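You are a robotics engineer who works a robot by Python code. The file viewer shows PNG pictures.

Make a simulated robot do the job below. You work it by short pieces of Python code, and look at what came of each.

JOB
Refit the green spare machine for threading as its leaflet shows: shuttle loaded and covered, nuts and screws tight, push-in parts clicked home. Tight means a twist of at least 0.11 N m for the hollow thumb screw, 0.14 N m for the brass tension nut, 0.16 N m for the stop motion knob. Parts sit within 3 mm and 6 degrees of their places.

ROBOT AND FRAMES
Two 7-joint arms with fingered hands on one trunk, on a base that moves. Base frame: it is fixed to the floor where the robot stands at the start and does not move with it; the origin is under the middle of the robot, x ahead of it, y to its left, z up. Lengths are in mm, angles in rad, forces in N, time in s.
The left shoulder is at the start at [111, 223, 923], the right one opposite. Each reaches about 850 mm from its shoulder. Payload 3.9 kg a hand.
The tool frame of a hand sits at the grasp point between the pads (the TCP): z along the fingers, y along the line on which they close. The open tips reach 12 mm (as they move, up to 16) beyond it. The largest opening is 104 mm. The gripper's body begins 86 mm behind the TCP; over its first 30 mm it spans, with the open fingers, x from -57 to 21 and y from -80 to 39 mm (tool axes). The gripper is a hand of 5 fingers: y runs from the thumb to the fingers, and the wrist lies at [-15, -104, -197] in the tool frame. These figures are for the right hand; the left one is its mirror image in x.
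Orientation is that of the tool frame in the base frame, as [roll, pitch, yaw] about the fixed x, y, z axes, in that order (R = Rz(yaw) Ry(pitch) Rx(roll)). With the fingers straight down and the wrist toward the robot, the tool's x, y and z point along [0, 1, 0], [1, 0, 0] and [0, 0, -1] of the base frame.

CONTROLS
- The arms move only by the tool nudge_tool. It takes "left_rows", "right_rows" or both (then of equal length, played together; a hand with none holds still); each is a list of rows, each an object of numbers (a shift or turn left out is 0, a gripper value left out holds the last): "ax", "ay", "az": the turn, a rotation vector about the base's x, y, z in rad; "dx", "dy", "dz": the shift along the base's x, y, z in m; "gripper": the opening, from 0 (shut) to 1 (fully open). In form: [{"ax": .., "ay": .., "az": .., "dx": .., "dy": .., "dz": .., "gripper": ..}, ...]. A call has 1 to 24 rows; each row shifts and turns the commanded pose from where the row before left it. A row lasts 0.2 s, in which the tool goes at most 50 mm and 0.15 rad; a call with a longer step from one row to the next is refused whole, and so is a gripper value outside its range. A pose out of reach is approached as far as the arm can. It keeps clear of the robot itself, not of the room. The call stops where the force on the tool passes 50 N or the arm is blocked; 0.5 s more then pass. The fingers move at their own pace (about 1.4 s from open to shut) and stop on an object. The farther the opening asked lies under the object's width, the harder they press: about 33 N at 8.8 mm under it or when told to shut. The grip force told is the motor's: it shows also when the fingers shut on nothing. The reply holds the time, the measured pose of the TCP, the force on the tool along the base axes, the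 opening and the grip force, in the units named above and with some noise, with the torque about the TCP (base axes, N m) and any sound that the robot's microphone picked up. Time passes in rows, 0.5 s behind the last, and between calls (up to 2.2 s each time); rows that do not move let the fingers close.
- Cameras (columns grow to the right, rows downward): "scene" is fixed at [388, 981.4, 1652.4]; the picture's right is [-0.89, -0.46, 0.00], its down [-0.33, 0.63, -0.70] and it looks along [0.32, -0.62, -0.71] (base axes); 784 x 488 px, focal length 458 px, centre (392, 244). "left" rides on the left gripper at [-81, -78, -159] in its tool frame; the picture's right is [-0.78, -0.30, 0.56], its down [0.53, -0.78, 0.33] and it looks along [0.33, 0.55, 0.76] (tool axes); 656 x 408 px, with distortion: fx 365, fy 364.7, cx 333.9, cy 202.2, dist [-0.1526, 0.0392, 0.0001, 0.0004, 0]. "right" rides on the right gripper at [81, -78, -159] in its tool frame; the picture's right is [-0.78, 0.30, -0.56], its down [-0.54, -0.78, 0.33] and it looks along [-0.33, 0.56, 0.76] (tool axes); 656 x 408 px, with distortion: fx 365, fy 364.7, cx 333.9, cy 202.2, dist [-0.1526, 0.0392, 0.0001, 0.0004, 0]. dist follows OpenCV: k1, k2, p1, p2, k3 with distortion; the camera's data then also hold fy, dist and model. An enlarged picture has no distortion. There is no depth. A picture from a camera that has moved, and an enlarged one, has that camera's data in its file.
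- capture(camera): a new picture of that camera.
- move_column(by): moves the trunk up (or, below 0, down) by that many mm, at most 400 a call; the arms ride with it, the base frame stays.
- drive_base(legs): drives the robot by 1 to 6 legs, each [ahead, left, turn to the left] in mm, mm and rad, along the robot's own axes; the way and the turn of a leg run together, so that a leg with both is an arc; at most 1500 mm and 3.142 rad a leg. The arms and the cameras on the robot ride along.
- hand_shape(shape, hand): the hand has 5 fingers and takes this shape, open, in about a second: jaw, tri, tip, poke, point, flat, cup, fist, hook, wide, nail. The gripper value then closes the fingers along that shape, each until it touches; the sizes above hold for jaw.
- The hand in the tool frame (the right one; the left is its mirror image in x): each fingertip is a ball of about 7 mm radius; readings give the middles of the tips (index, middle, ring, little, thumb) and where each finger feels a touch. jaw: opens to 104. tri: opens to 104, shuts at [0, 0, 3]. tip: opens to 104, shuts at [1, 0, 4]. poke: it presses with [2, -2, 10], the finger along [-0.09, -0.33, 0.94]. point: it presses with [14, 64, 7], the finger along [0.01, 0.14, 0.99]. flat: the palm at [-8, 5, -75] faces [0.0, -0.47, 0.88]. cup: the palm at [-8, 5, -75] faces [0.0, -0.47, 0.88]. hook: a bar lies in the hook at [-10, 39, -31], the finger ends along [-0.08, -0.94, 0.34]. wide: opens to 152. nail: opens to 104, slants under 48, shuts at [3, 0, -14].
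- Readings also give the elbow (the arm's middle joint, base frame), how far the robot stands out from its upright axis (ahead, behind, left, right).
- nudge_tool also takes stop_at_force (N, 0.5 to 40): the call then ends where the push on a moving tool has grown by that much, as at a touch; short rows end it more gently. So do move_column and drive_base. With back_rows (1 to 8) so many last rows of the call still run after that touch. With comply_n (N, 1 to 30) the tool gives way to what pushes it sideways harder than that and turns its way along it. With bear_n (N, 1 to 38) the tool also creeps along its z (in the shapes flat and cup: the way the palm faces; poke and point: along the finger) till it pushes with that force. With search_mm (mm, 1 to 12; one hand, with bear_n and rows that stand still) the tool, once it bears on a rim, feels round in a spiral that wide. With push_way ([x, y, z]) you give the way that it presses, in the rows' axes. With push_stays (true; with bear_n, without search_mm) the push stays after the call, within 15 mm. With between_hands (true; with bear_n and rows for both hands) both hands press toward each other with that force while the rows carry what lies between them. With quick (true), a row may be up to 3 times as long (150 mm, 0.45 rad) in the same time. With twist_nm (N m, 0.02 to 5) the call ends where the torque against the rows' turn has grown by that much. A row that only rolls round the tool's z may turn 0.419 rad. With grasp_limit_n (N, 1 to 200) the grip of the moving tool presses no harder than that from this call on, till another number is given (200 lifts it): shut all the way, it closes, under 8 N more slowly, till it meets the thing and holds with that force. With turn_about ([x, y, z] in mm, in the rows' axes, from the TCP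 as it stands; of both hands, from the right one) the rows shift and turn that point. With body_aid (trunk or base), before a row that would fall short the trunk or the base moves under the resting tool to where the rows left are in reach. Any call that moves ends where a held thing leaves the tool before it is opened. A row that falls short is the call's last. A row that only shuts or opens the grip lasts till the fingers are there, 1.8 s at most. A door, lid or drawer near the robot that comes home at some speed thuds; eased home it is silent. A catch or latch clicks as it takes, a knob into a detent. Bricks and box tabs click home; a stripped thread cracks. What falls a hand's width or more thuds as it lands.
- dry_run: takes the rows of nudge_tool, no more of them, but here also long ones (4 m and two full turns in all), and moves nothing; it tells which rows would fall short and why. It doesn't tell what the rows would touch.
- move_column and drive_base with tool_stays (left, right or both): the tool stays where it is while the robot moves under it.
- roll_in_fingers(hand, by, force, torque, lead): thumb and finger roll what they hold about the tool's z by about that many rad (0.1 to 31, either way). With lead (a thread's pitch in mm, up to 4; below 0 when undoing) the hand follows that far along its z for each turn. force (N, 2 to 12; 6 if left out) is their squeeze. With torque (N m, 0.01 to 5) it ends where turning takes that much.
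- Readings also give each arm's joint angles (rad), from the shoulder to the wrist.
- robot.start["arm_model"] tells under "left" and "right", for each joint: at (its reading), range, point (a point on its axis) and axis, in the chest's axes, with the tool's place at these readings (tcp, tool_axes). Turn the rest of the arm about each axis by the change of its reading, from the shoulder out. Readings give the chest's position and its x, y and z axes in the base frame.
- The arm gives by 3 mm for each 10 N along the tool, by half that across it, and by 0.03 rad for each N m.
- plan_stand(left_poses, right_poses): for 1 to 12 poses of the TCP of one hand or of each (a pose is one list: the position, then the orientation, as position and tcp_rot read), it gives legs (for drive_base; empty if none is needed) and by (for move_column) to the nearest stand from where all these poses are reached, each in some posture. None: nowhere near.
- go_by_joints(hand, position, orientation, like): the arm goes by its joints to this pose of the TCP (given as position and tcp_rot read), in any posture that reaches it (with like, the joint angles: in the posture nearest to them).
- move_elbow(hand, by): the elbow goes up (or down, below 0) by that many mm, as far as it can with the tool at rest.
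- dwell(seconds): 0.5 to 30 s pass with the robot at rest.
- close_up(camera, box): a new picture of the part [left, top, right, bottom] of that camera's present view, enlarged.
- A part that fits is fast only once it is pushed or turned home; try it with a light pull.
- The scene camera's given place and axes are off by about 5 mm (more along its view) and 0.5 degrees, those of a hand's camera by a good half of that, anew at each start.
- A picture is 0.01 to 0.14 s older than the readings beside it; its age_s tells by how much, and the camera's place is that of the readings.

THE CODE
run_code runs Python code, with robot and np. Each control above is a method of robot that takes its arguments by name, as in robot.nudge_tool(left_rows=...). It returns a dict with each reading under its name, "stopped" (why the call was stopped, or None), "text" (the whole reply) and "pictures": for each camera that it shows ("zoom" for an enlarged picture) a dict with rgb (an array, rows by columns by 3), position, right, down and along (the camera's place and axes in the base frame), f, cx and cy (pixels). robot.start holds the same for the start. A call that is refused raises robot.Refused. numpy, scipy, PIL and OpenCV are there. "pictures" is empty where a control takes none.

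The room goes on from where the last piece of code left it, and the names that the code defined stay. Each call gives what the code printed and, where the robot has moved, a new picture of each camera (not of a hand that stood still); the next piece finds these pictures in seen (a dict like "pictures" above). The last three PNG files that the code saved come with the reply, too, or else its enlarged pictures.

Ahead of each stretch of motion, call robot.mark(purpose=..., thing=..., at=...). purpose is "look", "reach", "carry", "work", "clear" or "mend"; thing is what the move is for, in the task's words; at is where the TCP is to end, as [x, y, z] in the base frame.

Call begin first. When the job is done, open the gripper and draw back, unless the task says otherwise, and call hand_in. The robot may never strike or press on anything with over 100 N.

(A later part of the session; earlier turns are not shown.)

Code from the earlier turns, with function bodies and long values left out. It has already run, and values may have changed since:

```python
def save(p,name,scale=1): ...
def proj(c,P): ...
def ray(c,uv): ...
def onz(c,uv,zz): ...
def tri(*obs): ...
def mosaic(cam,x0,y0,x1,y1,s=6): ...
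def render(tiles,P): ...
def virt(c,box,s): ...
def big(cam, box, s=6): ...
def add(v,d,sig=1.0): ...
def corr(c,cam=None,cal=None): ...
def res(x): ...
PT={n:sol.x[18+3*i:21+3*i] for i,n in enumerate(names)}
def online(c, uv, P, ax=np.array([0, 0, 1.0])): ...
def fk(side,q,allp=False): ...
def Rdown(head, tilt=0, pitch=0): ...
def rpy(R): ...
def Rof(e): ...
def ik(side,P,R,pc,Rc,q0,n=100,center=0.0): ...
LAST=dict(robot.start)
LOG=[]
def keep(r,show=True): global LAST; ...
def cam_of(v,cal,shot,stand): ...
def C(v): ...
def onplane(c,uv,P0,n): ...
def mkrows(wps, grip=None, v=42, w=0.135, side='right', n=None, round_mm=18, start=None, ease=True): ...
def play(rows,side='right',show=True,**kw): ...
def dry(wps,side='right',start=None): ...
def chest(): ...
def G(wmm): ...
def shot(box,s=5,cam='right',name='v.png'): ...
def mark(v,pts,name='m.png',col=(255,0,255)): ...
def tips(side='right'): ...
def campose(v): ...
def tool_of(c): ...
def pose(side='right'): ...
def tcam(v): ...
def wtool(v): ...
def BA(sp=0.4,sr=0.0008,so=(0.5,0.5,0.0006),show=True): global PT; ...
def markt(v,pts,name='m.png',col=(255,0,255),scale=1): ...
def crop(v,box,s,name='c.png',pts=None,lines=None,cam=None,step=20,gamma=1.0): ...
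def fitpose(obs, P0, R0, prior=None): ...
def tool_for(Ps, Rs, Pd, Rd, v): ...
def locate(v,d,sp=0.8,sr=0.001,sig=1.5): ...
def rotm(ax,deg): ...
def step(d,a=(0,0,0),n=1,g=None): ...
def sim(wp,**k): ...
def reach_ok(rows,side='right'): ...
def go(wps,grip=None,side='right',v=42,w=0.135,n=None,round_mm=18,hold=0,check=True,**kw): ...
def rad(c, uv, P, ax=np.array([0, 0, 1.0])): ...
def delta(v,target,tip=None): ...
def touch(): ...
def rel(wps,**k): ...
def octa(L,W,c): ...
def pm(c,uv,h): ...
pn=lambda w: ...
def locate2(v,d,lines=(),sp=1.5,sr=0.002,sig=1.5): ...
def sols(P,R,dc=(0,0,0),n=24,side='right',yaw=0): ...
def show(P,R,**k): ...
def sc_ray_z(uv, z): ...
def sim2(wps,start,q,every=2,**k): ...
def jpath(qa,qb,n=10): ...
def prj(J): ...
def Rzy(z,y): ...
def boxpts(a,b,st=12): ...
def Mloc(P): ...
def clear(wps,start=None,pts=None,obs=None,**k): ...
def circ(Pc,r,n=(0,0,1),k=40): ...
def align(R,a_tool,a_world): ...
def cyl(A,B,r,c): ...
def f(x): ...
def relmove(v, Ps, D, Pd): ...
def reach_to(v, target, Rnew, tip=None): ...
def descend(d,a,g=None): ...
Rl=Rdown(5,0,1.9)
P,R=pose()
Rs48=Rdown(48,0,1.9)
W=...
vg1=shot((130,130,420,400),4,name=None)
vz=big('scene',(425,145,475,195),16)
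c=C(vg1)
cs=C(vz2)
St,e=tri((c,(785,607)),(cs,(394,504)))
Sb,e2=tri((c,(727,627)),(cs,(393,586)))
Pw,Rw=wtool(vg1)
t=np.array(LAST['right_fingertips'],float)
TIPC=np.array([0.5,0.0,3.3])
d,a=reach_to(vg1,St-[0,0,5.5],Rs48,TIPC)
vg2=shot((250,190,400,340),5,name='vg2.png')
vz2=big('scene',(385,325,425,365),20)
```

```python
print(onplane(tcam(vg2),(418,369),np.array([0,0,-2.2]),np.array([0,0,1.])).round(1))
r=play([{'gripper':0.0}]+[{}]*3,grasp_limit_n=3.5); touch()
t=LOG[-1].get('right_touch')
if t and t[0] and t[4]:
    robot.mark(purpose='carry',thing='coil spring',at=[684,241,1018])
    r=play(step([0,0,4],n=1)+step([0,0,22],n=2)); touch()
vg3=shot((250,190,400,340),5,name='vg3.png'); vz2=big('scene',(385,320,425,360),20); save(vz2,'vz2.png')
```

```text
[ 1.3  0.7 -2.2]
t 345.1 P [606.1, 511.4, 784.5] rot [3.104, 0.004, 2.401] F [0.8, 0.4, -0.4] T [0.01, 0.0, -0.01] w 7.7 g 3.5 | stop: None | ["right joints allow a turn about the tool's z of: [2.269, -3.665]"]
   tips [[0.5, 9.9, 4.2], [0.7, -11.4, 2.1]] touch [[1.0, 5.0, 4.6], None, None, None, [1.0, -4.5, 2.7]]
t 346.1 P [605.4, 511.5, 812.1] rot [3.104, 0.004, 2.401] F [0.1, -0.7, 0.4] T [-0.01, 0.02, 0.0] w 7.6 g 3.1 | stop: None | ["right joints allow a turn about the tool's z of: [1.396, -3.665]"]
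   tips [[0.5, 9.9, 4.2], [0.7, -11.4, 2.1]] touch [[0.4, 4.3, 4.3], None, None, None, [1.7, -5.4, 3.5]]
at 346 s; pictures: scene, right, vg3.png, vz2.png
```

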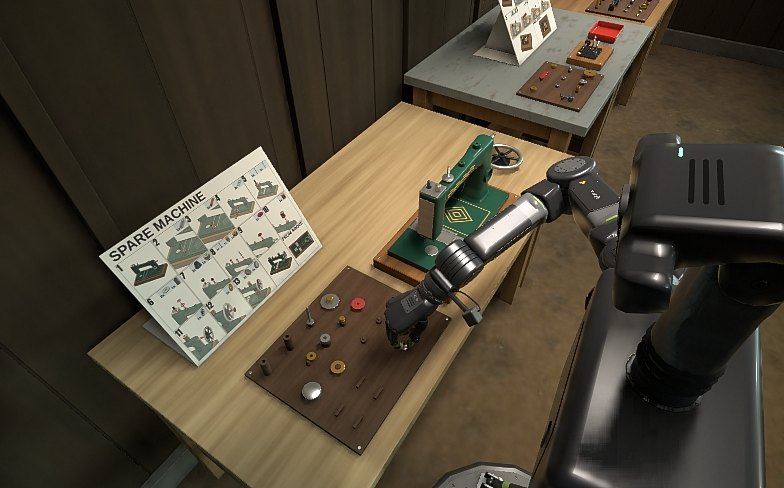

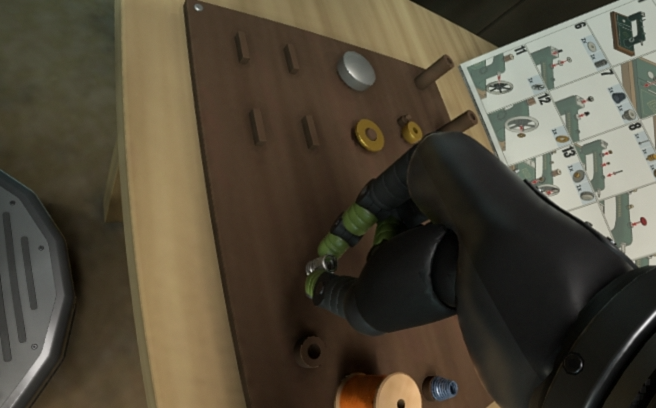

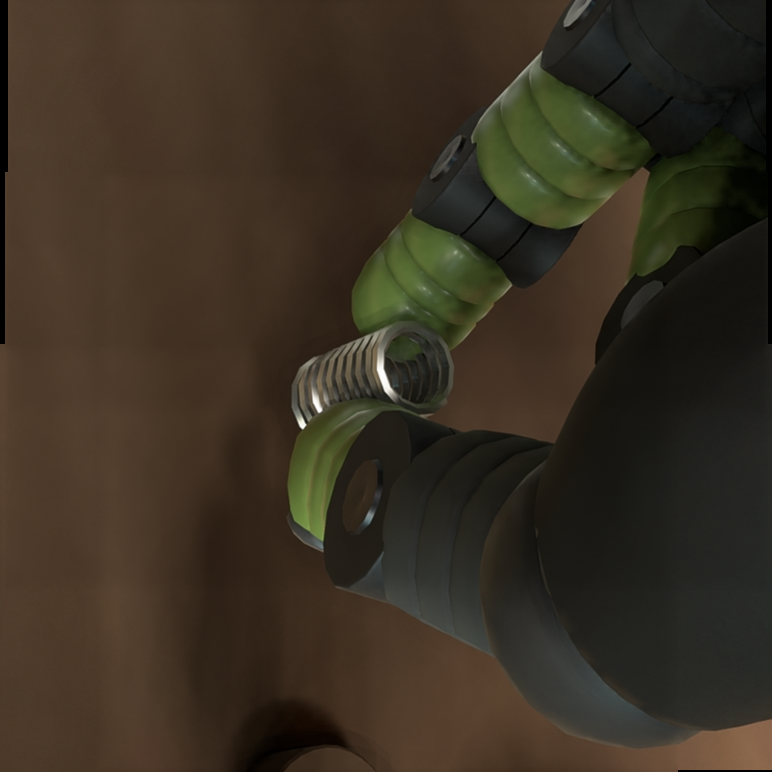

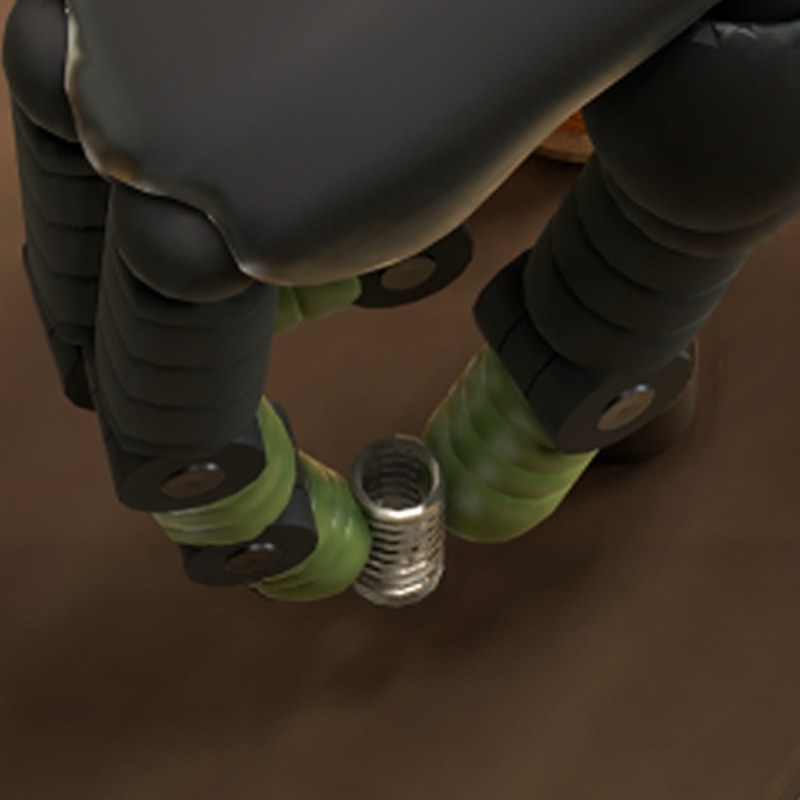

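```python
bot_t=np.array([1.3,0.0,15.5])
Hs=PT['pt']+[0,0,7]-Rs48@bot_t
W=[([615,490,890],None),([660,400,1010],None),([680,310,1062],None),(Hs+[0,12,10],None),(Hs,Rs48)]
clear(W)
r=go(W); touch()
vg4=shot((230,170,400,360),5,name='vg4.png')
vz=big('scene',(410,155,455,200),18); save(vz,'vz.png')
```

```text
clearance {}
t 349.3 P [685.9, 239.8, 1044.0] rot [3.1, 0.001, 2.413] F [0.4, -0.3, 0.0] T [0.01, 0.0, -0.02] w 7.1 g 3.4 | stop: None | ["right joints allow a turn about the tool's z of: [3.665, -2.269]"]
  err [-0.5 -0.8  0.2] [ 0.005 -0.002  0.006] q [1.372, 1.41, -1.014, 1.593, 1.957, -1.333, -0.661] elb [336.5, 117.7, 1146.1]
   tips [[0.8, 11.3, 3.9], [-0.1, -9.7, 2.9]] touch [[0.7, 6.2, 3.6], None, None, None, [0.6, -3.4, 2.2]]
at 349 s; pictures: scene, right, vg4.png, vz.png
```

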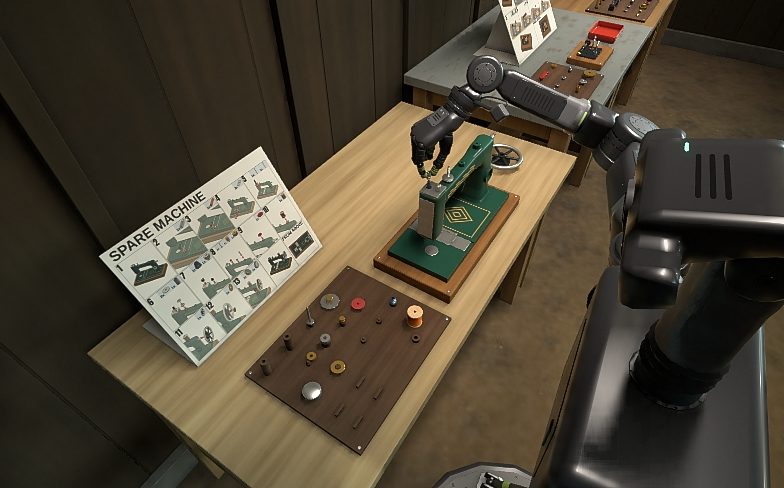

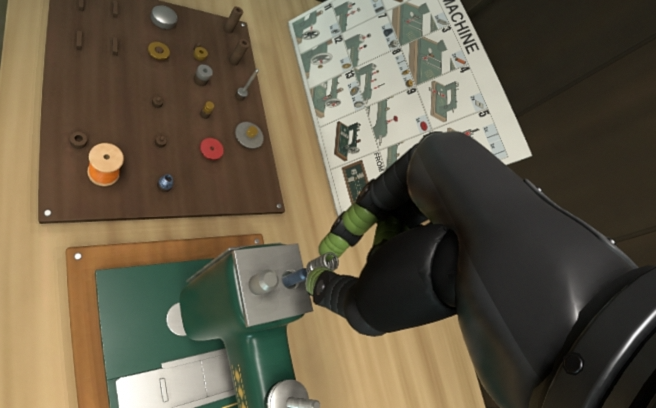

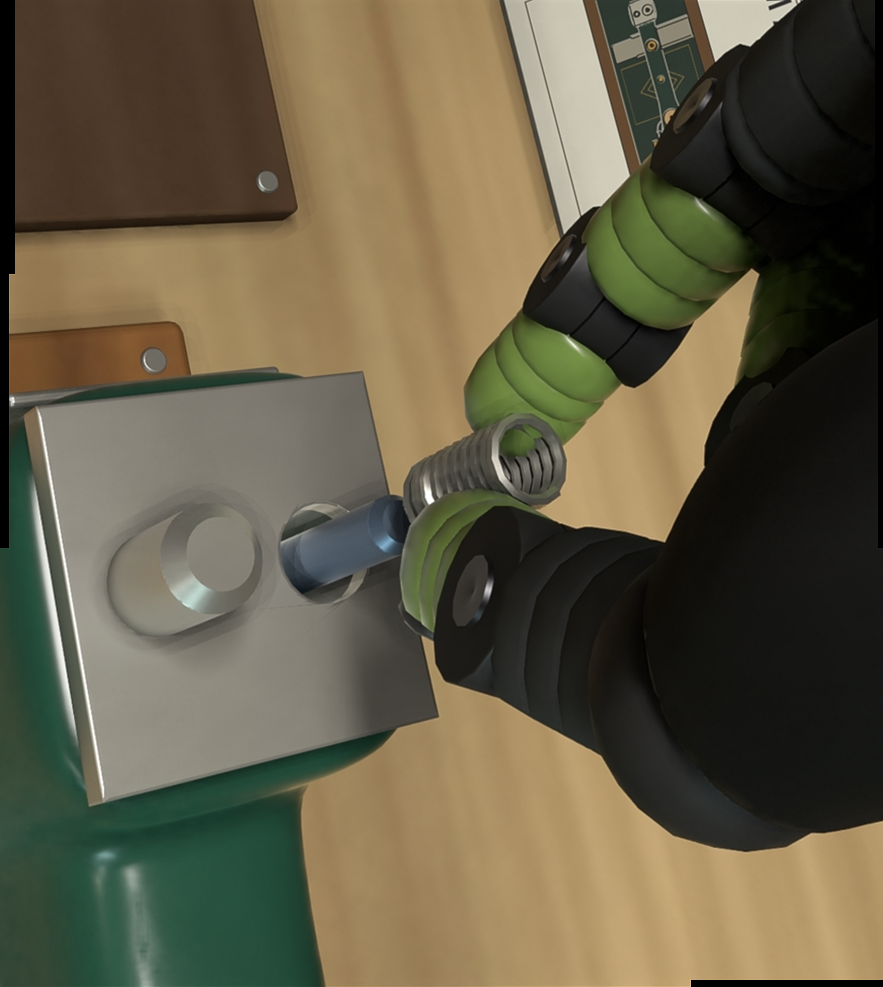

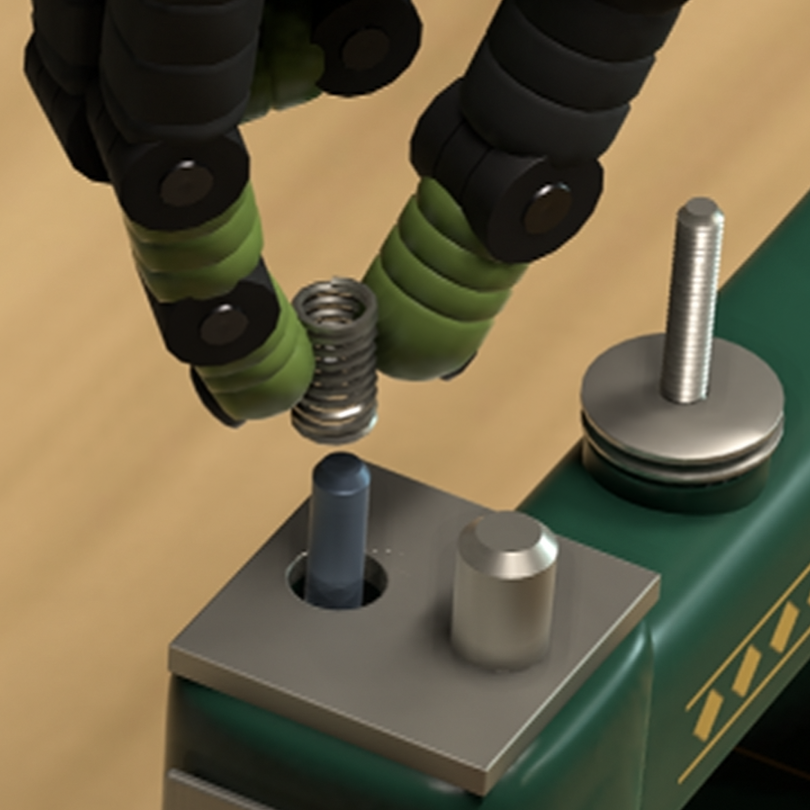

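```python
PT['nh']=np.array([661.2,243.0,1022.2])
locate2(vg4,{'nh':(221,554),'hbr':(438,716),'hbl':(363,372),'hfr':(104,800),'hfl':(38,407),'tbr':(267,181),'sbl':(154,360)})
c=C(vg4); cs=C(vz)
St,e=tri((c,(529,460)),(cs,(335,305))); Sb,e2=tri((c,(440,492)),(cs,(334,417))); Bt,e3=tri((c,(400,523)),(cs,(341,465))); print(St,e,Sb,e2,Bt,e3)
crop(vg4,(340,390,600,600),4,'c1.png',lines=cyl(St,Sb,5.15,c)+[circ(St,5.15),circ(Bt,2.2),circ(Bt-[0,0,1.8],3.5)])
crop(vz,(260,260,420,520),4,'c2.png',lines=cyl(St,Sb,5.15,cs)+[circ(St,5.15),circ(Bt,2.2),circ(Bt-[0,0,1.8],3.5)])
```

```text
shot [-0.3401 -0.0912  1.7949  0.0008  0.0035 -0.0028] res px [ 0.7 -2.   1.6  0.1 -1.9 -1.8  0.2 -1.2 -1.6  5.   1.2  0.6  1.1 -0.7]
[ 685.9  241.8 1046.7] [0.2 0.2] [ 684.9  242.3 1030.7] [0.2 0.2] [ 684.2  240.7 1022.5] [0.3 0.3]
at 349 s; pictures: c1.png, c2.png
```

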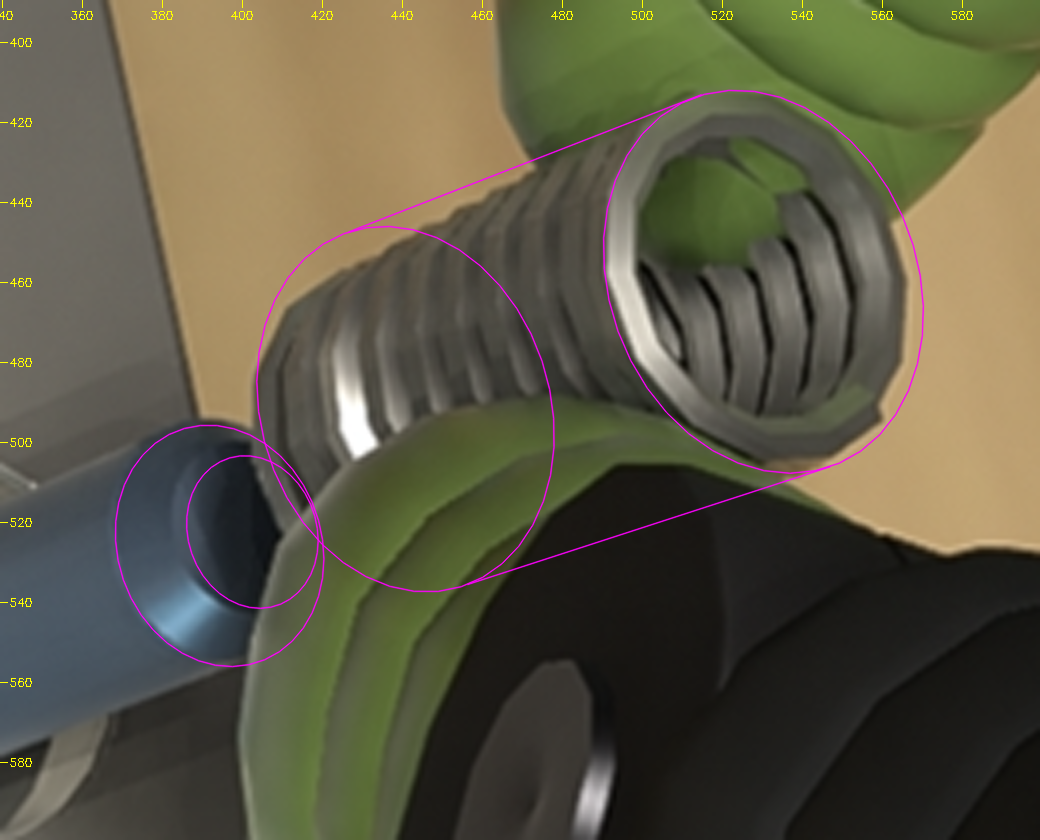

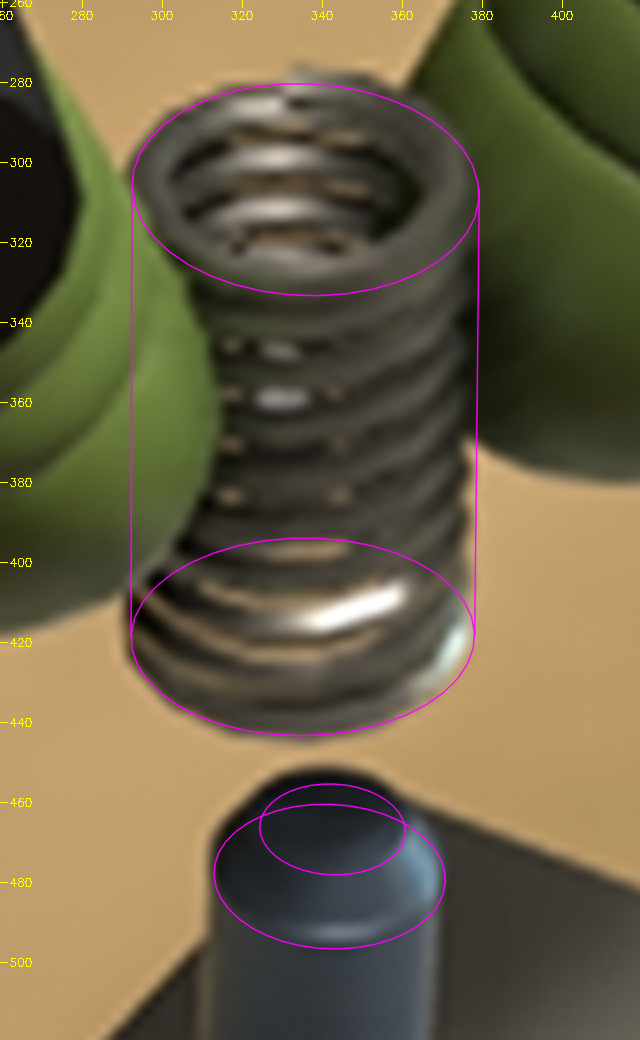

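```python
r=play(step([-1.1,-0.7,-4],n=2)+step([0,0,-10],n=4)+step([0,0,-12.5],n=3),stop_at_force=1.8); touch()
vg5=shot((230,170,400,360),5,name='vg5.png')
vz=big('scene',(410,155,455,200),18); save(vz,'vz.png')
```

```text
t 351.5 P [684.5, 239.6, 1018.5] rot [3.1, 0.001, 2.413] F [-0.4, 0.2, -0.5] T [0.0, -0.01, 0.01] w 7.3 g 4.0 | stop: None | ["right joints allow a turn about the tool's z of: [3.665, -2.269]"]
   tips [[1.2, 10.1, 4.3], [1.4, -10.6, 3.1]] touch [[0.9, 5.2, 3.2], None, None, None, [1.0, -5.8, 4.5]]
at 352 s; pictures: scene, right, vg5.png, vz.png
```

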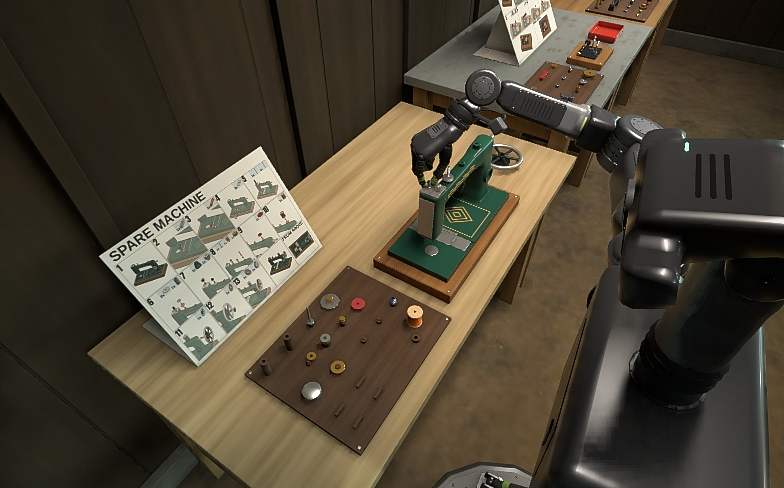

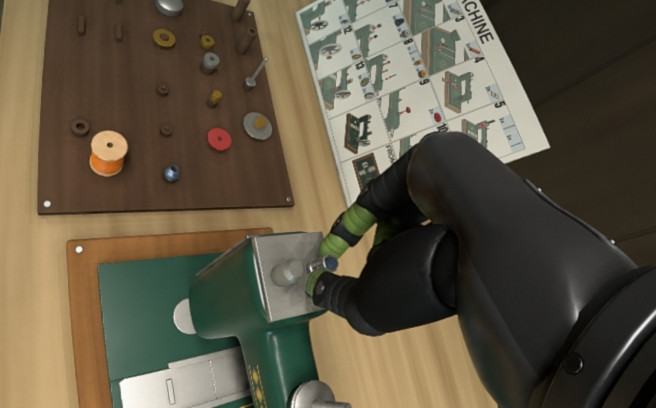

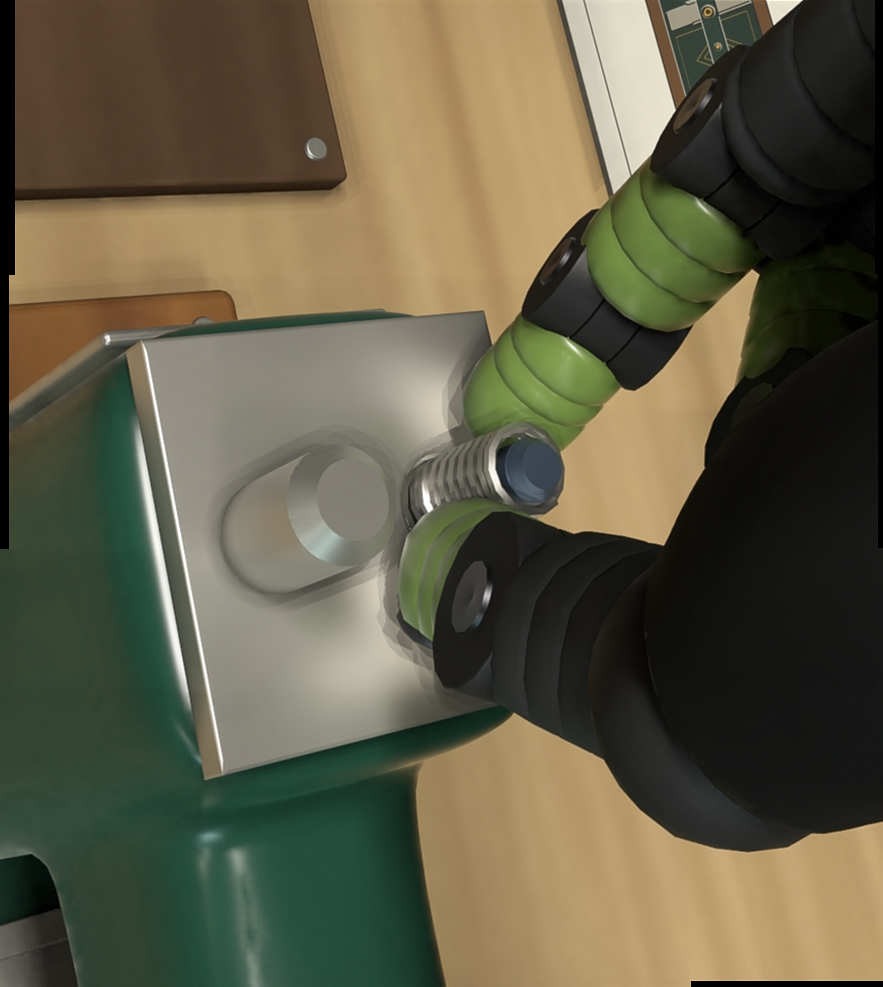

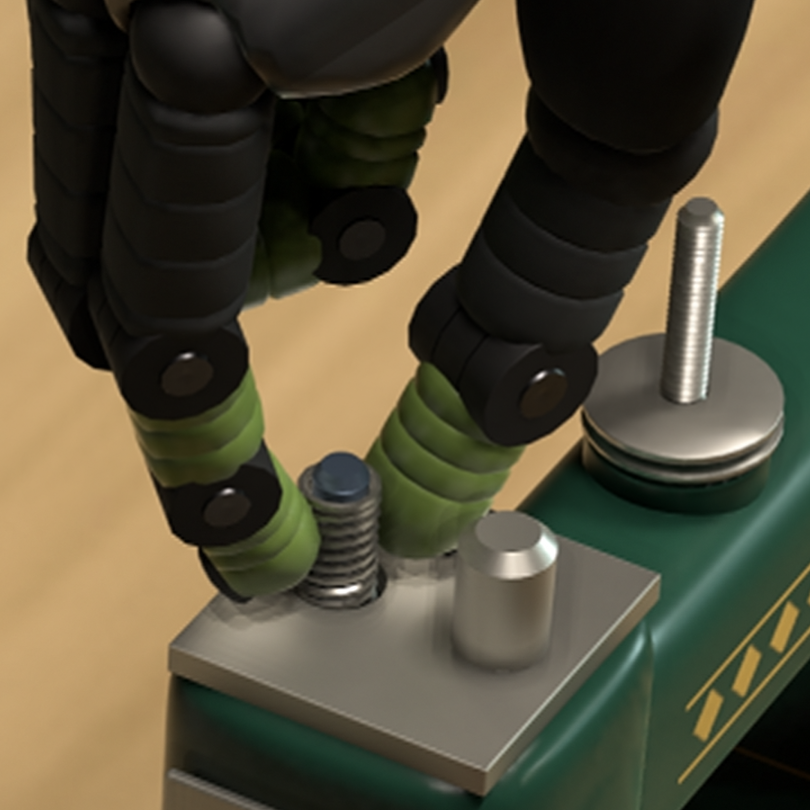

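```python
robot.mark(purpose='clear',thing='coil spring',at=[684,243,1045])
r=play([{'gripper':G(20)}]+[{}])
vg6=shot((230,170,400,360),5,name='vg6.png')
P,R=pose()
robot.mark(purpose='reach',thing='beehive spring',at=PT['bee'].round().tolist())
W=[(P+[0,0,26],None),([686,335,1050],Rdown(25,0,1.9)),([688,395,950],Rl),(PT['bee']+[0,-2,60],None),(PT['bee']+[0,0,26],None)]
clear(W[1:],start=(W[0][0],R))
r=go(W,grip=[(0.3,G(30))]); touch()
vh1=shot((130,110,420,400),4,name=None); mark(vh1,{k:PT[k] for k in ['felt','guide','bee','spool','cover','scr']},'m.png')
vz2=big('scene',(372,280,417,325),18); save(vz2,'vz2.png')
```

```text
t 353.2 P [686.0, 239.6, 1019.2] rot [3.101, 0.001, 2.413] F [0.0, -0.5, 1.6] T [-0.02, 0.01, 0.02] w 21.5 g 0.1 | stop: None | ["right joints allow a turn about the tool's z of: [3.665, -2.269]"]
clearance {'head': (39.4, array([ 685.,  244., 1045.]), array([ 12., -10., -18.]))}
t 356.4 P [687.7, 406.1, 815.8] rot [3.107, -0.004, 1.659] F [0.5, 0.1, 0.3] T [0.05, 0.0, -0.03] w 29.8 g 0.1 | stop: None | ["right joints allow a turn about the tool's z of: [2.094, -3.665]"]
  err [-1.   0.6 -0.6] [0.003 0.    0.001] q [1.072, 1.154, -1.417, 2.105, 0.586, -0.998, 1.117] elb [397.9, 147.8, 1076.3]
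   tips [[0.2, 22.1, 4.0], [0.1, -22.7, 3.9]] touch None
felt [722.  223.4]; bee [790.2 686.4]; spool [ 469.9 1066.7];
at 356 s; pictures: scene, right, vg6.png, m.png, vz2.png
```

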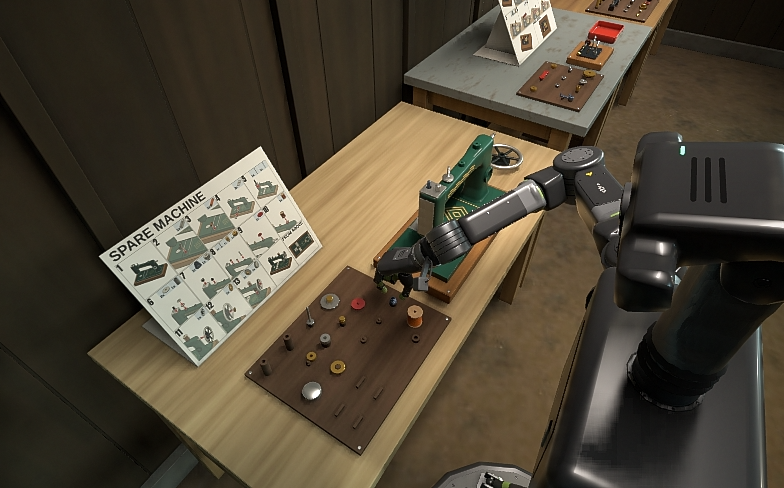

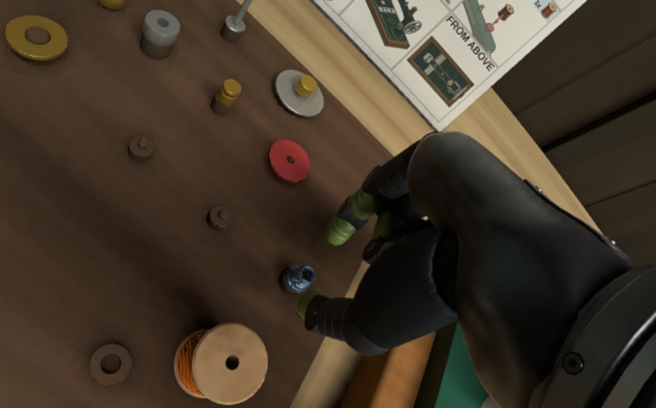

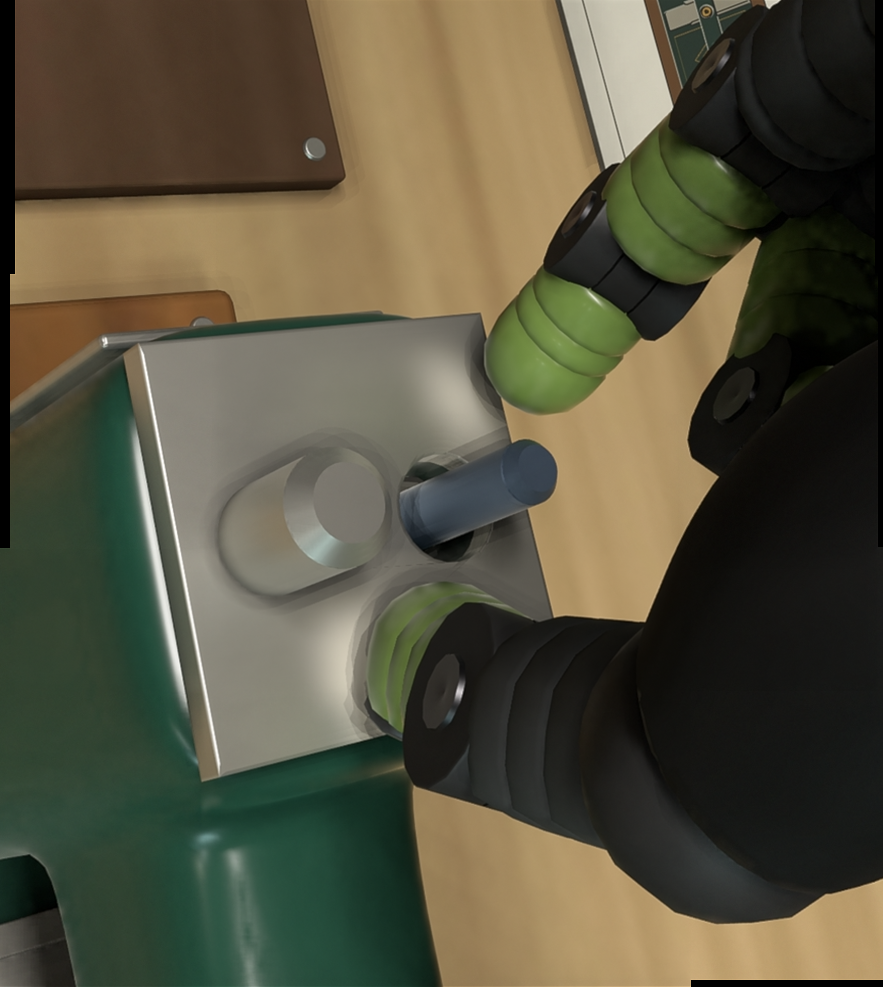

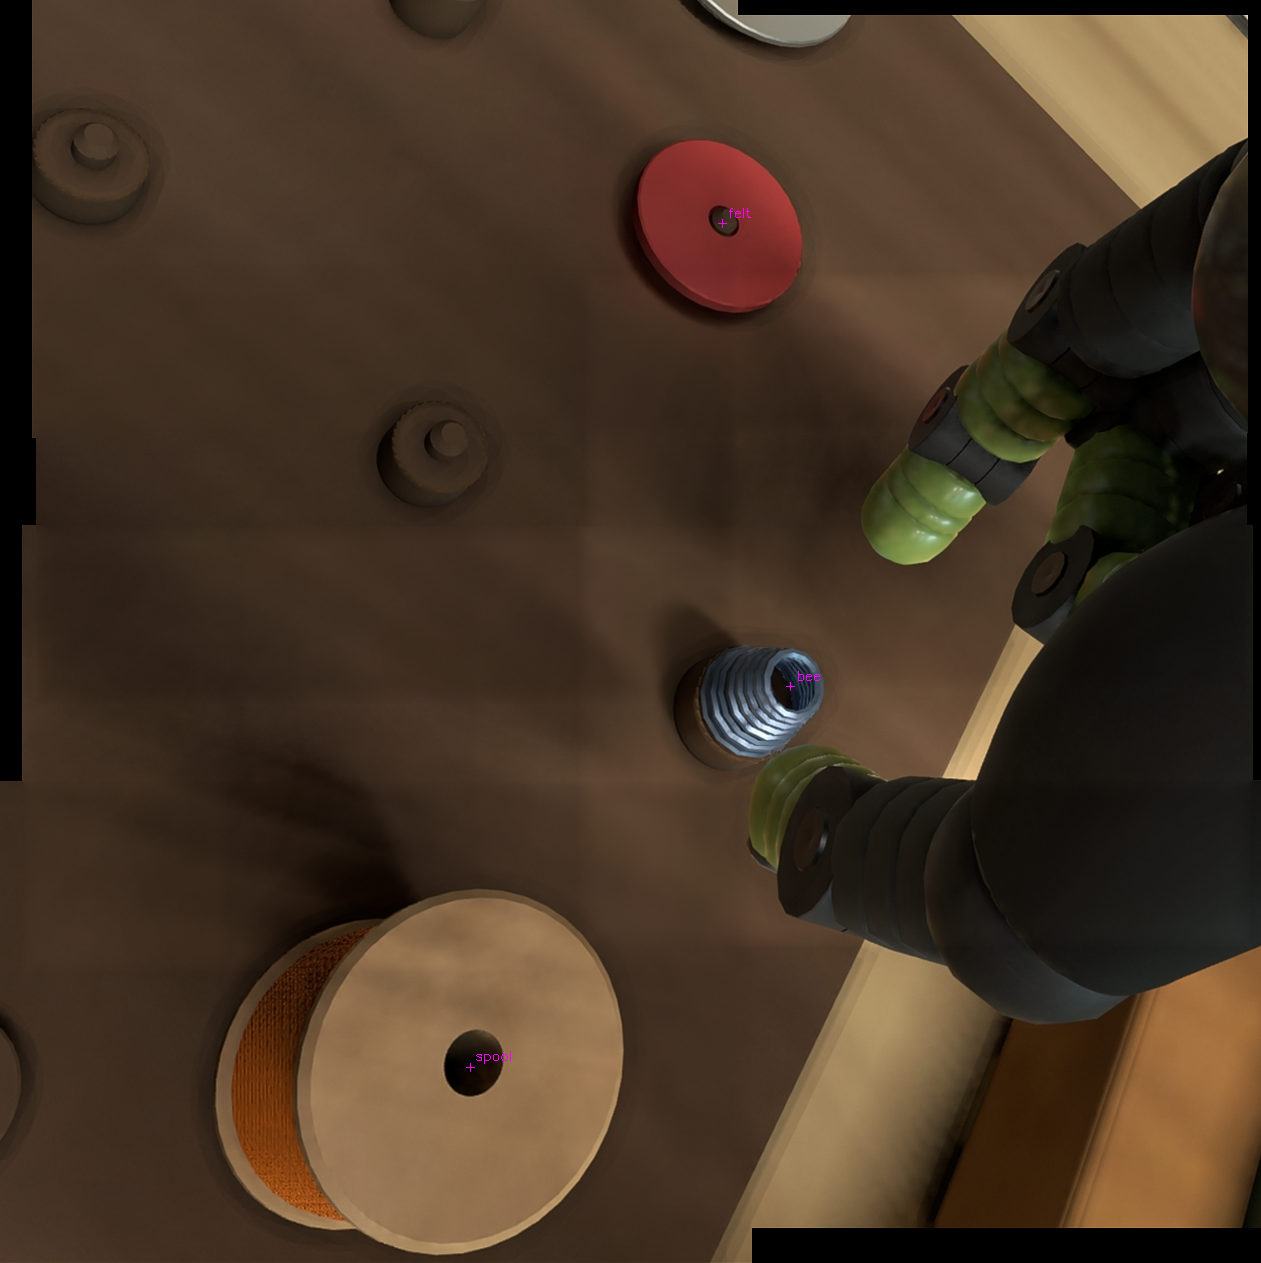

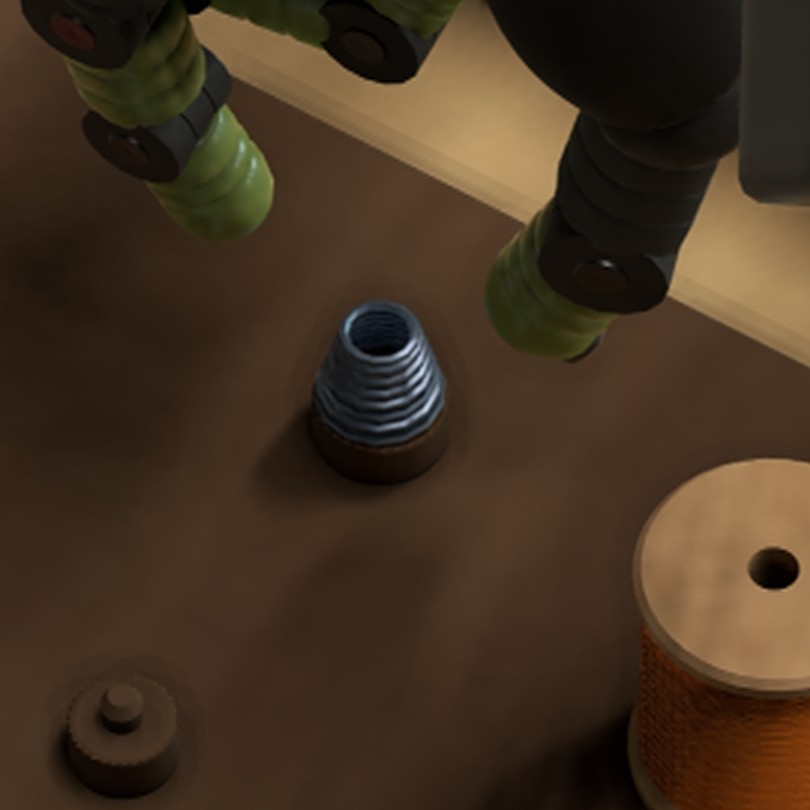

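```python
locate2(vh1,{'felt':(724,221),'bee':(795,680),'spool':(474,1063)},sp=1.2,sr=0.0015)
c=C(vh1); cs=C(vz2)
Bt,e=tri((c,(795,680)),(cs,(379,331))); print(Bt,e,tri((c,(474,1063)),(cs,(774,568))))
crop(vh1,(660,620,860,790),5,'c1.png',lines=[circ(Bt,4.9),circ(Bt,3.5),circ(Bt-[0,0,14],8.5),circ(Bt-[0,0,7],7.2)])
d,a=reach_to(vh1,Bt-[0,0,8.5],Rl,TIPC); print(d,a)
r=play(descend(d,a,g=G(25))+[{}]+[{'gripper':0.0}]+[{}]*2,grasp_limit_n=4); touch()
vh2=shot((250,190,400,340),5,name='vh2.png'); vz2=big('scene',(372,280,417,325),18); save(vz2,'vz2.png')
```

```text
shot [-0.487   0.5812  0.2612 -0.0002 -0.0001  0.0006] res px [ 0.7 -1.4 -1.3  2.5  0.4 -0.9]
[688.4 405.9 792.8] [0.2 0.2] (array([621.9, 427.7, 810.5]), array([0., 0.]))
[  1.07467658  -0.30743293 -28.87399481] [-0.00377248 -0.00052224 -0.00030793]
t 359.2 P [691.6, 404.9, 788.6] rot [3.107, -0.002, 1.658] F [0.2, 0.3, 0.9] T [0.0, 0.01, 0.0] w 6.8 g 3.7 | stop: None | ["right joints allow a turn about the tool's z of: [2.094, -0.698]"]
   tips [[0.7, 12.0, 4.2], [0.8, -13.9, 3.4]] touch [[0.1, 5.8, 5.2], None, None, None, [-0.1, -7.9, 4.8]]
at 359 s; pictures: scene, right, c1.png, vh2.png, vz2.png
```

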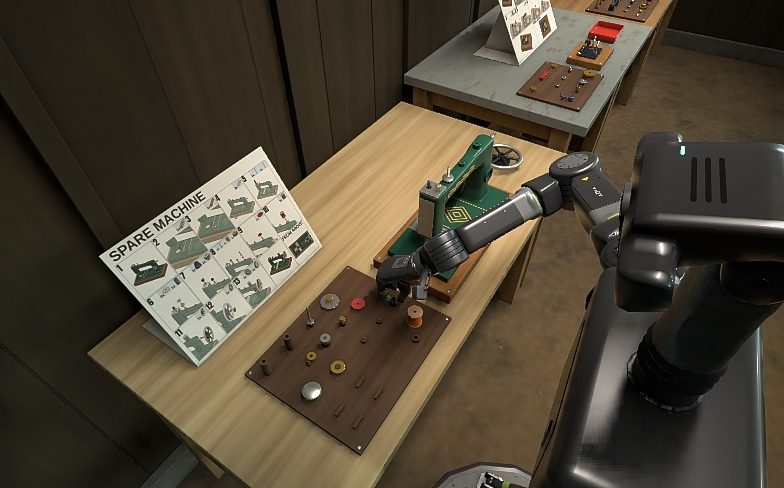

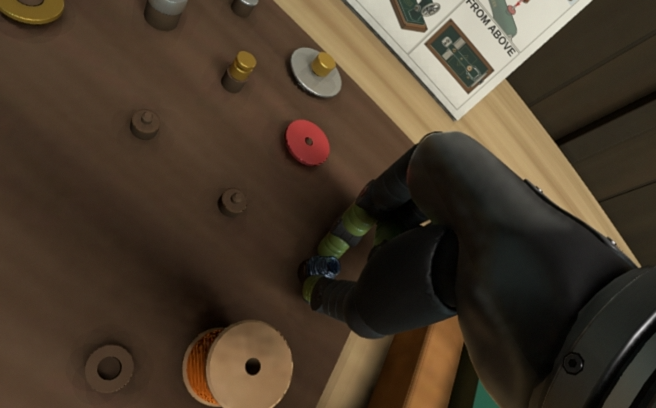

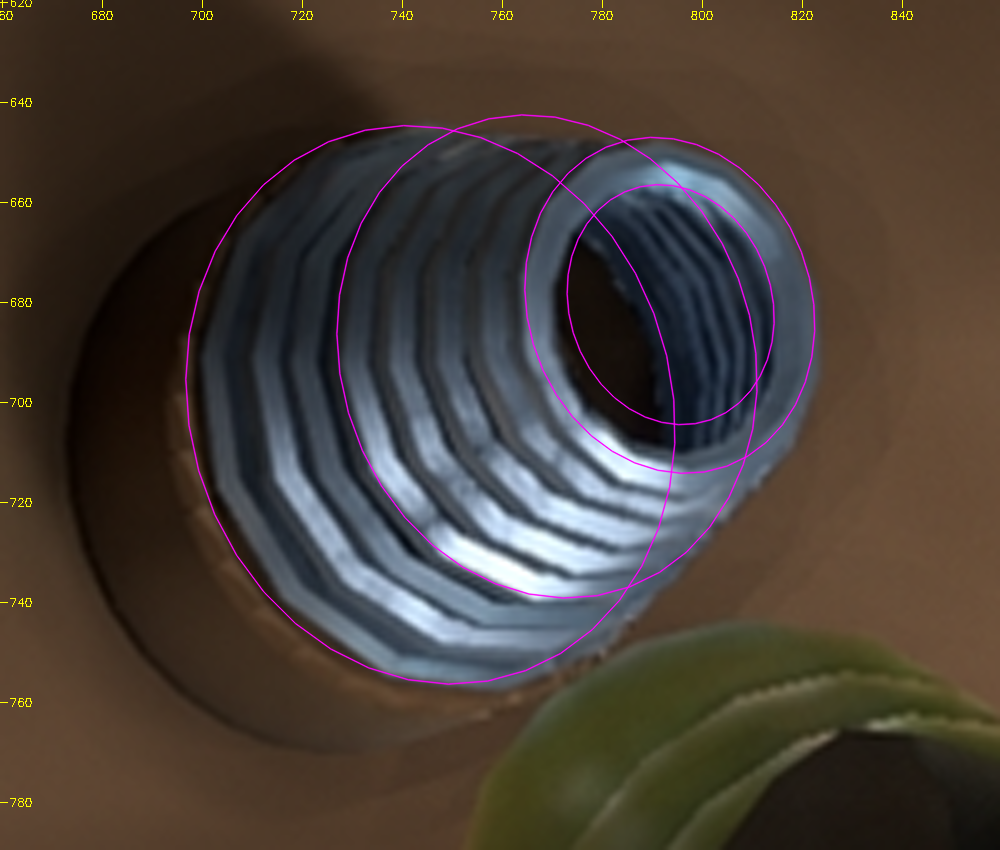

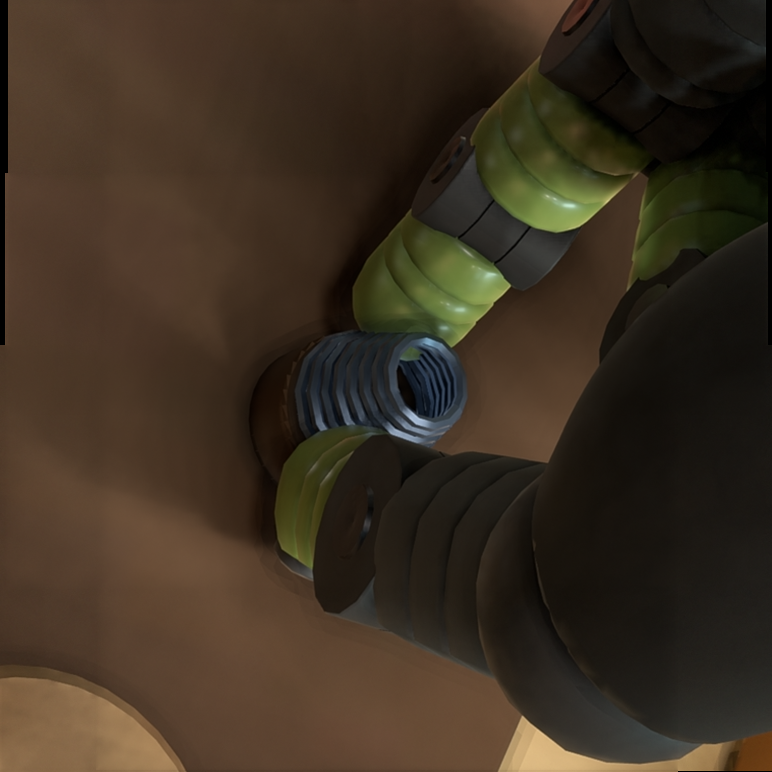

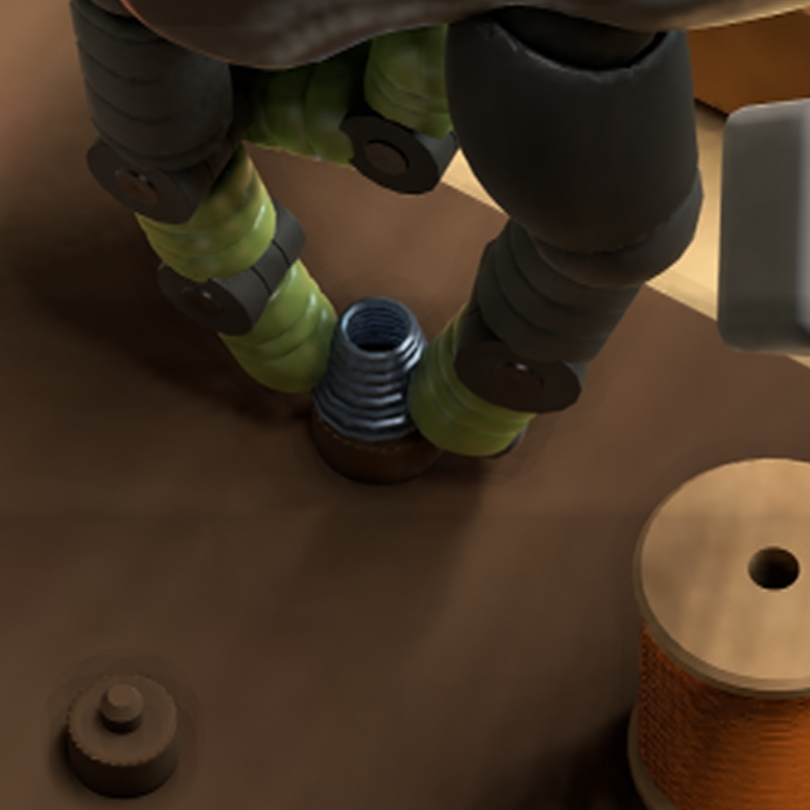

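```python
robot.mark(purpose='carry',thing='beehive spring',at=[666,171,1002])
r=play(step([0,0,3],n=1)+step([0,0,9],n=1)+step([0,0,18],n=1)); touch()
t=LOG[-1].get('right_touch'); vh3=shot((250,190,400,340),5,name='vh3.png')
if t and t[0] and t[4]:
    bot_t=np.array([0.5,-0.8,9.0])
    Hs=PT['stud']+[0,0,7]-Rl@bot_t
    W=[([688,400,900],None),([686,375,1005],None),([676,305,1062],None),([668,205,1060],None),(Hs,Rl)]
    clear(W); r=go(W); touch()
vh4=shot((200,130,420,400),4,name='vh4.png')
vz=big('scene',(425,145,475,195),16); save(vz,'vz.png')
```

```text
t 360.1 P [689.8, 404.6, 817.2] rot [3.107, -0.002, 1.658] F [0.2, 0.6, -0.1] T [-0.01, -0.02, 0.0] w 6.8 g 4.1 | stop: None | ["right joints allow a turn about the tool's z of: [2.094, -3.665]"]
   tips [[0.7, 12.0, 4.2], [0.8, -13.9, 3.4]] touch [[0.1, 5.5, 5.1], None, None, None, [-0.7, -8.2, 5.6]]
clearance {'stud': (33.1, array([ 667.,  171., 1037.]), array([ -3.,   4., -18.]))}
t 363.5 P [670.1, 171.1, 1036.8] rot [3.111, 0.005, 1.658] F [0.1, 0.2, 0.1] T [0.02, 0.0, 0.03] w 6.5 g 4.3 | stop: None | ["right joints allow a turn about the tool's z of: [2.967, -1.745]"]
  err [ 2.   0.8 -0.6] [-0.004  0.002  0.002] q [1.401, 1.625, -1.1, 1.808, 1.566, -1.133, 0.108] elb [268.1, 113.0, 1157.6]
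   tips [[0.7, 12.0, 4.2], [1.7, -13.3, 3.7]] touch [[1.0, 6.5, 5.2], None, None, None, [1.4, -8.0, 5.3]]
at 364 s; pictures: scene, right, vh3.png, vh4.png, vz.png
```

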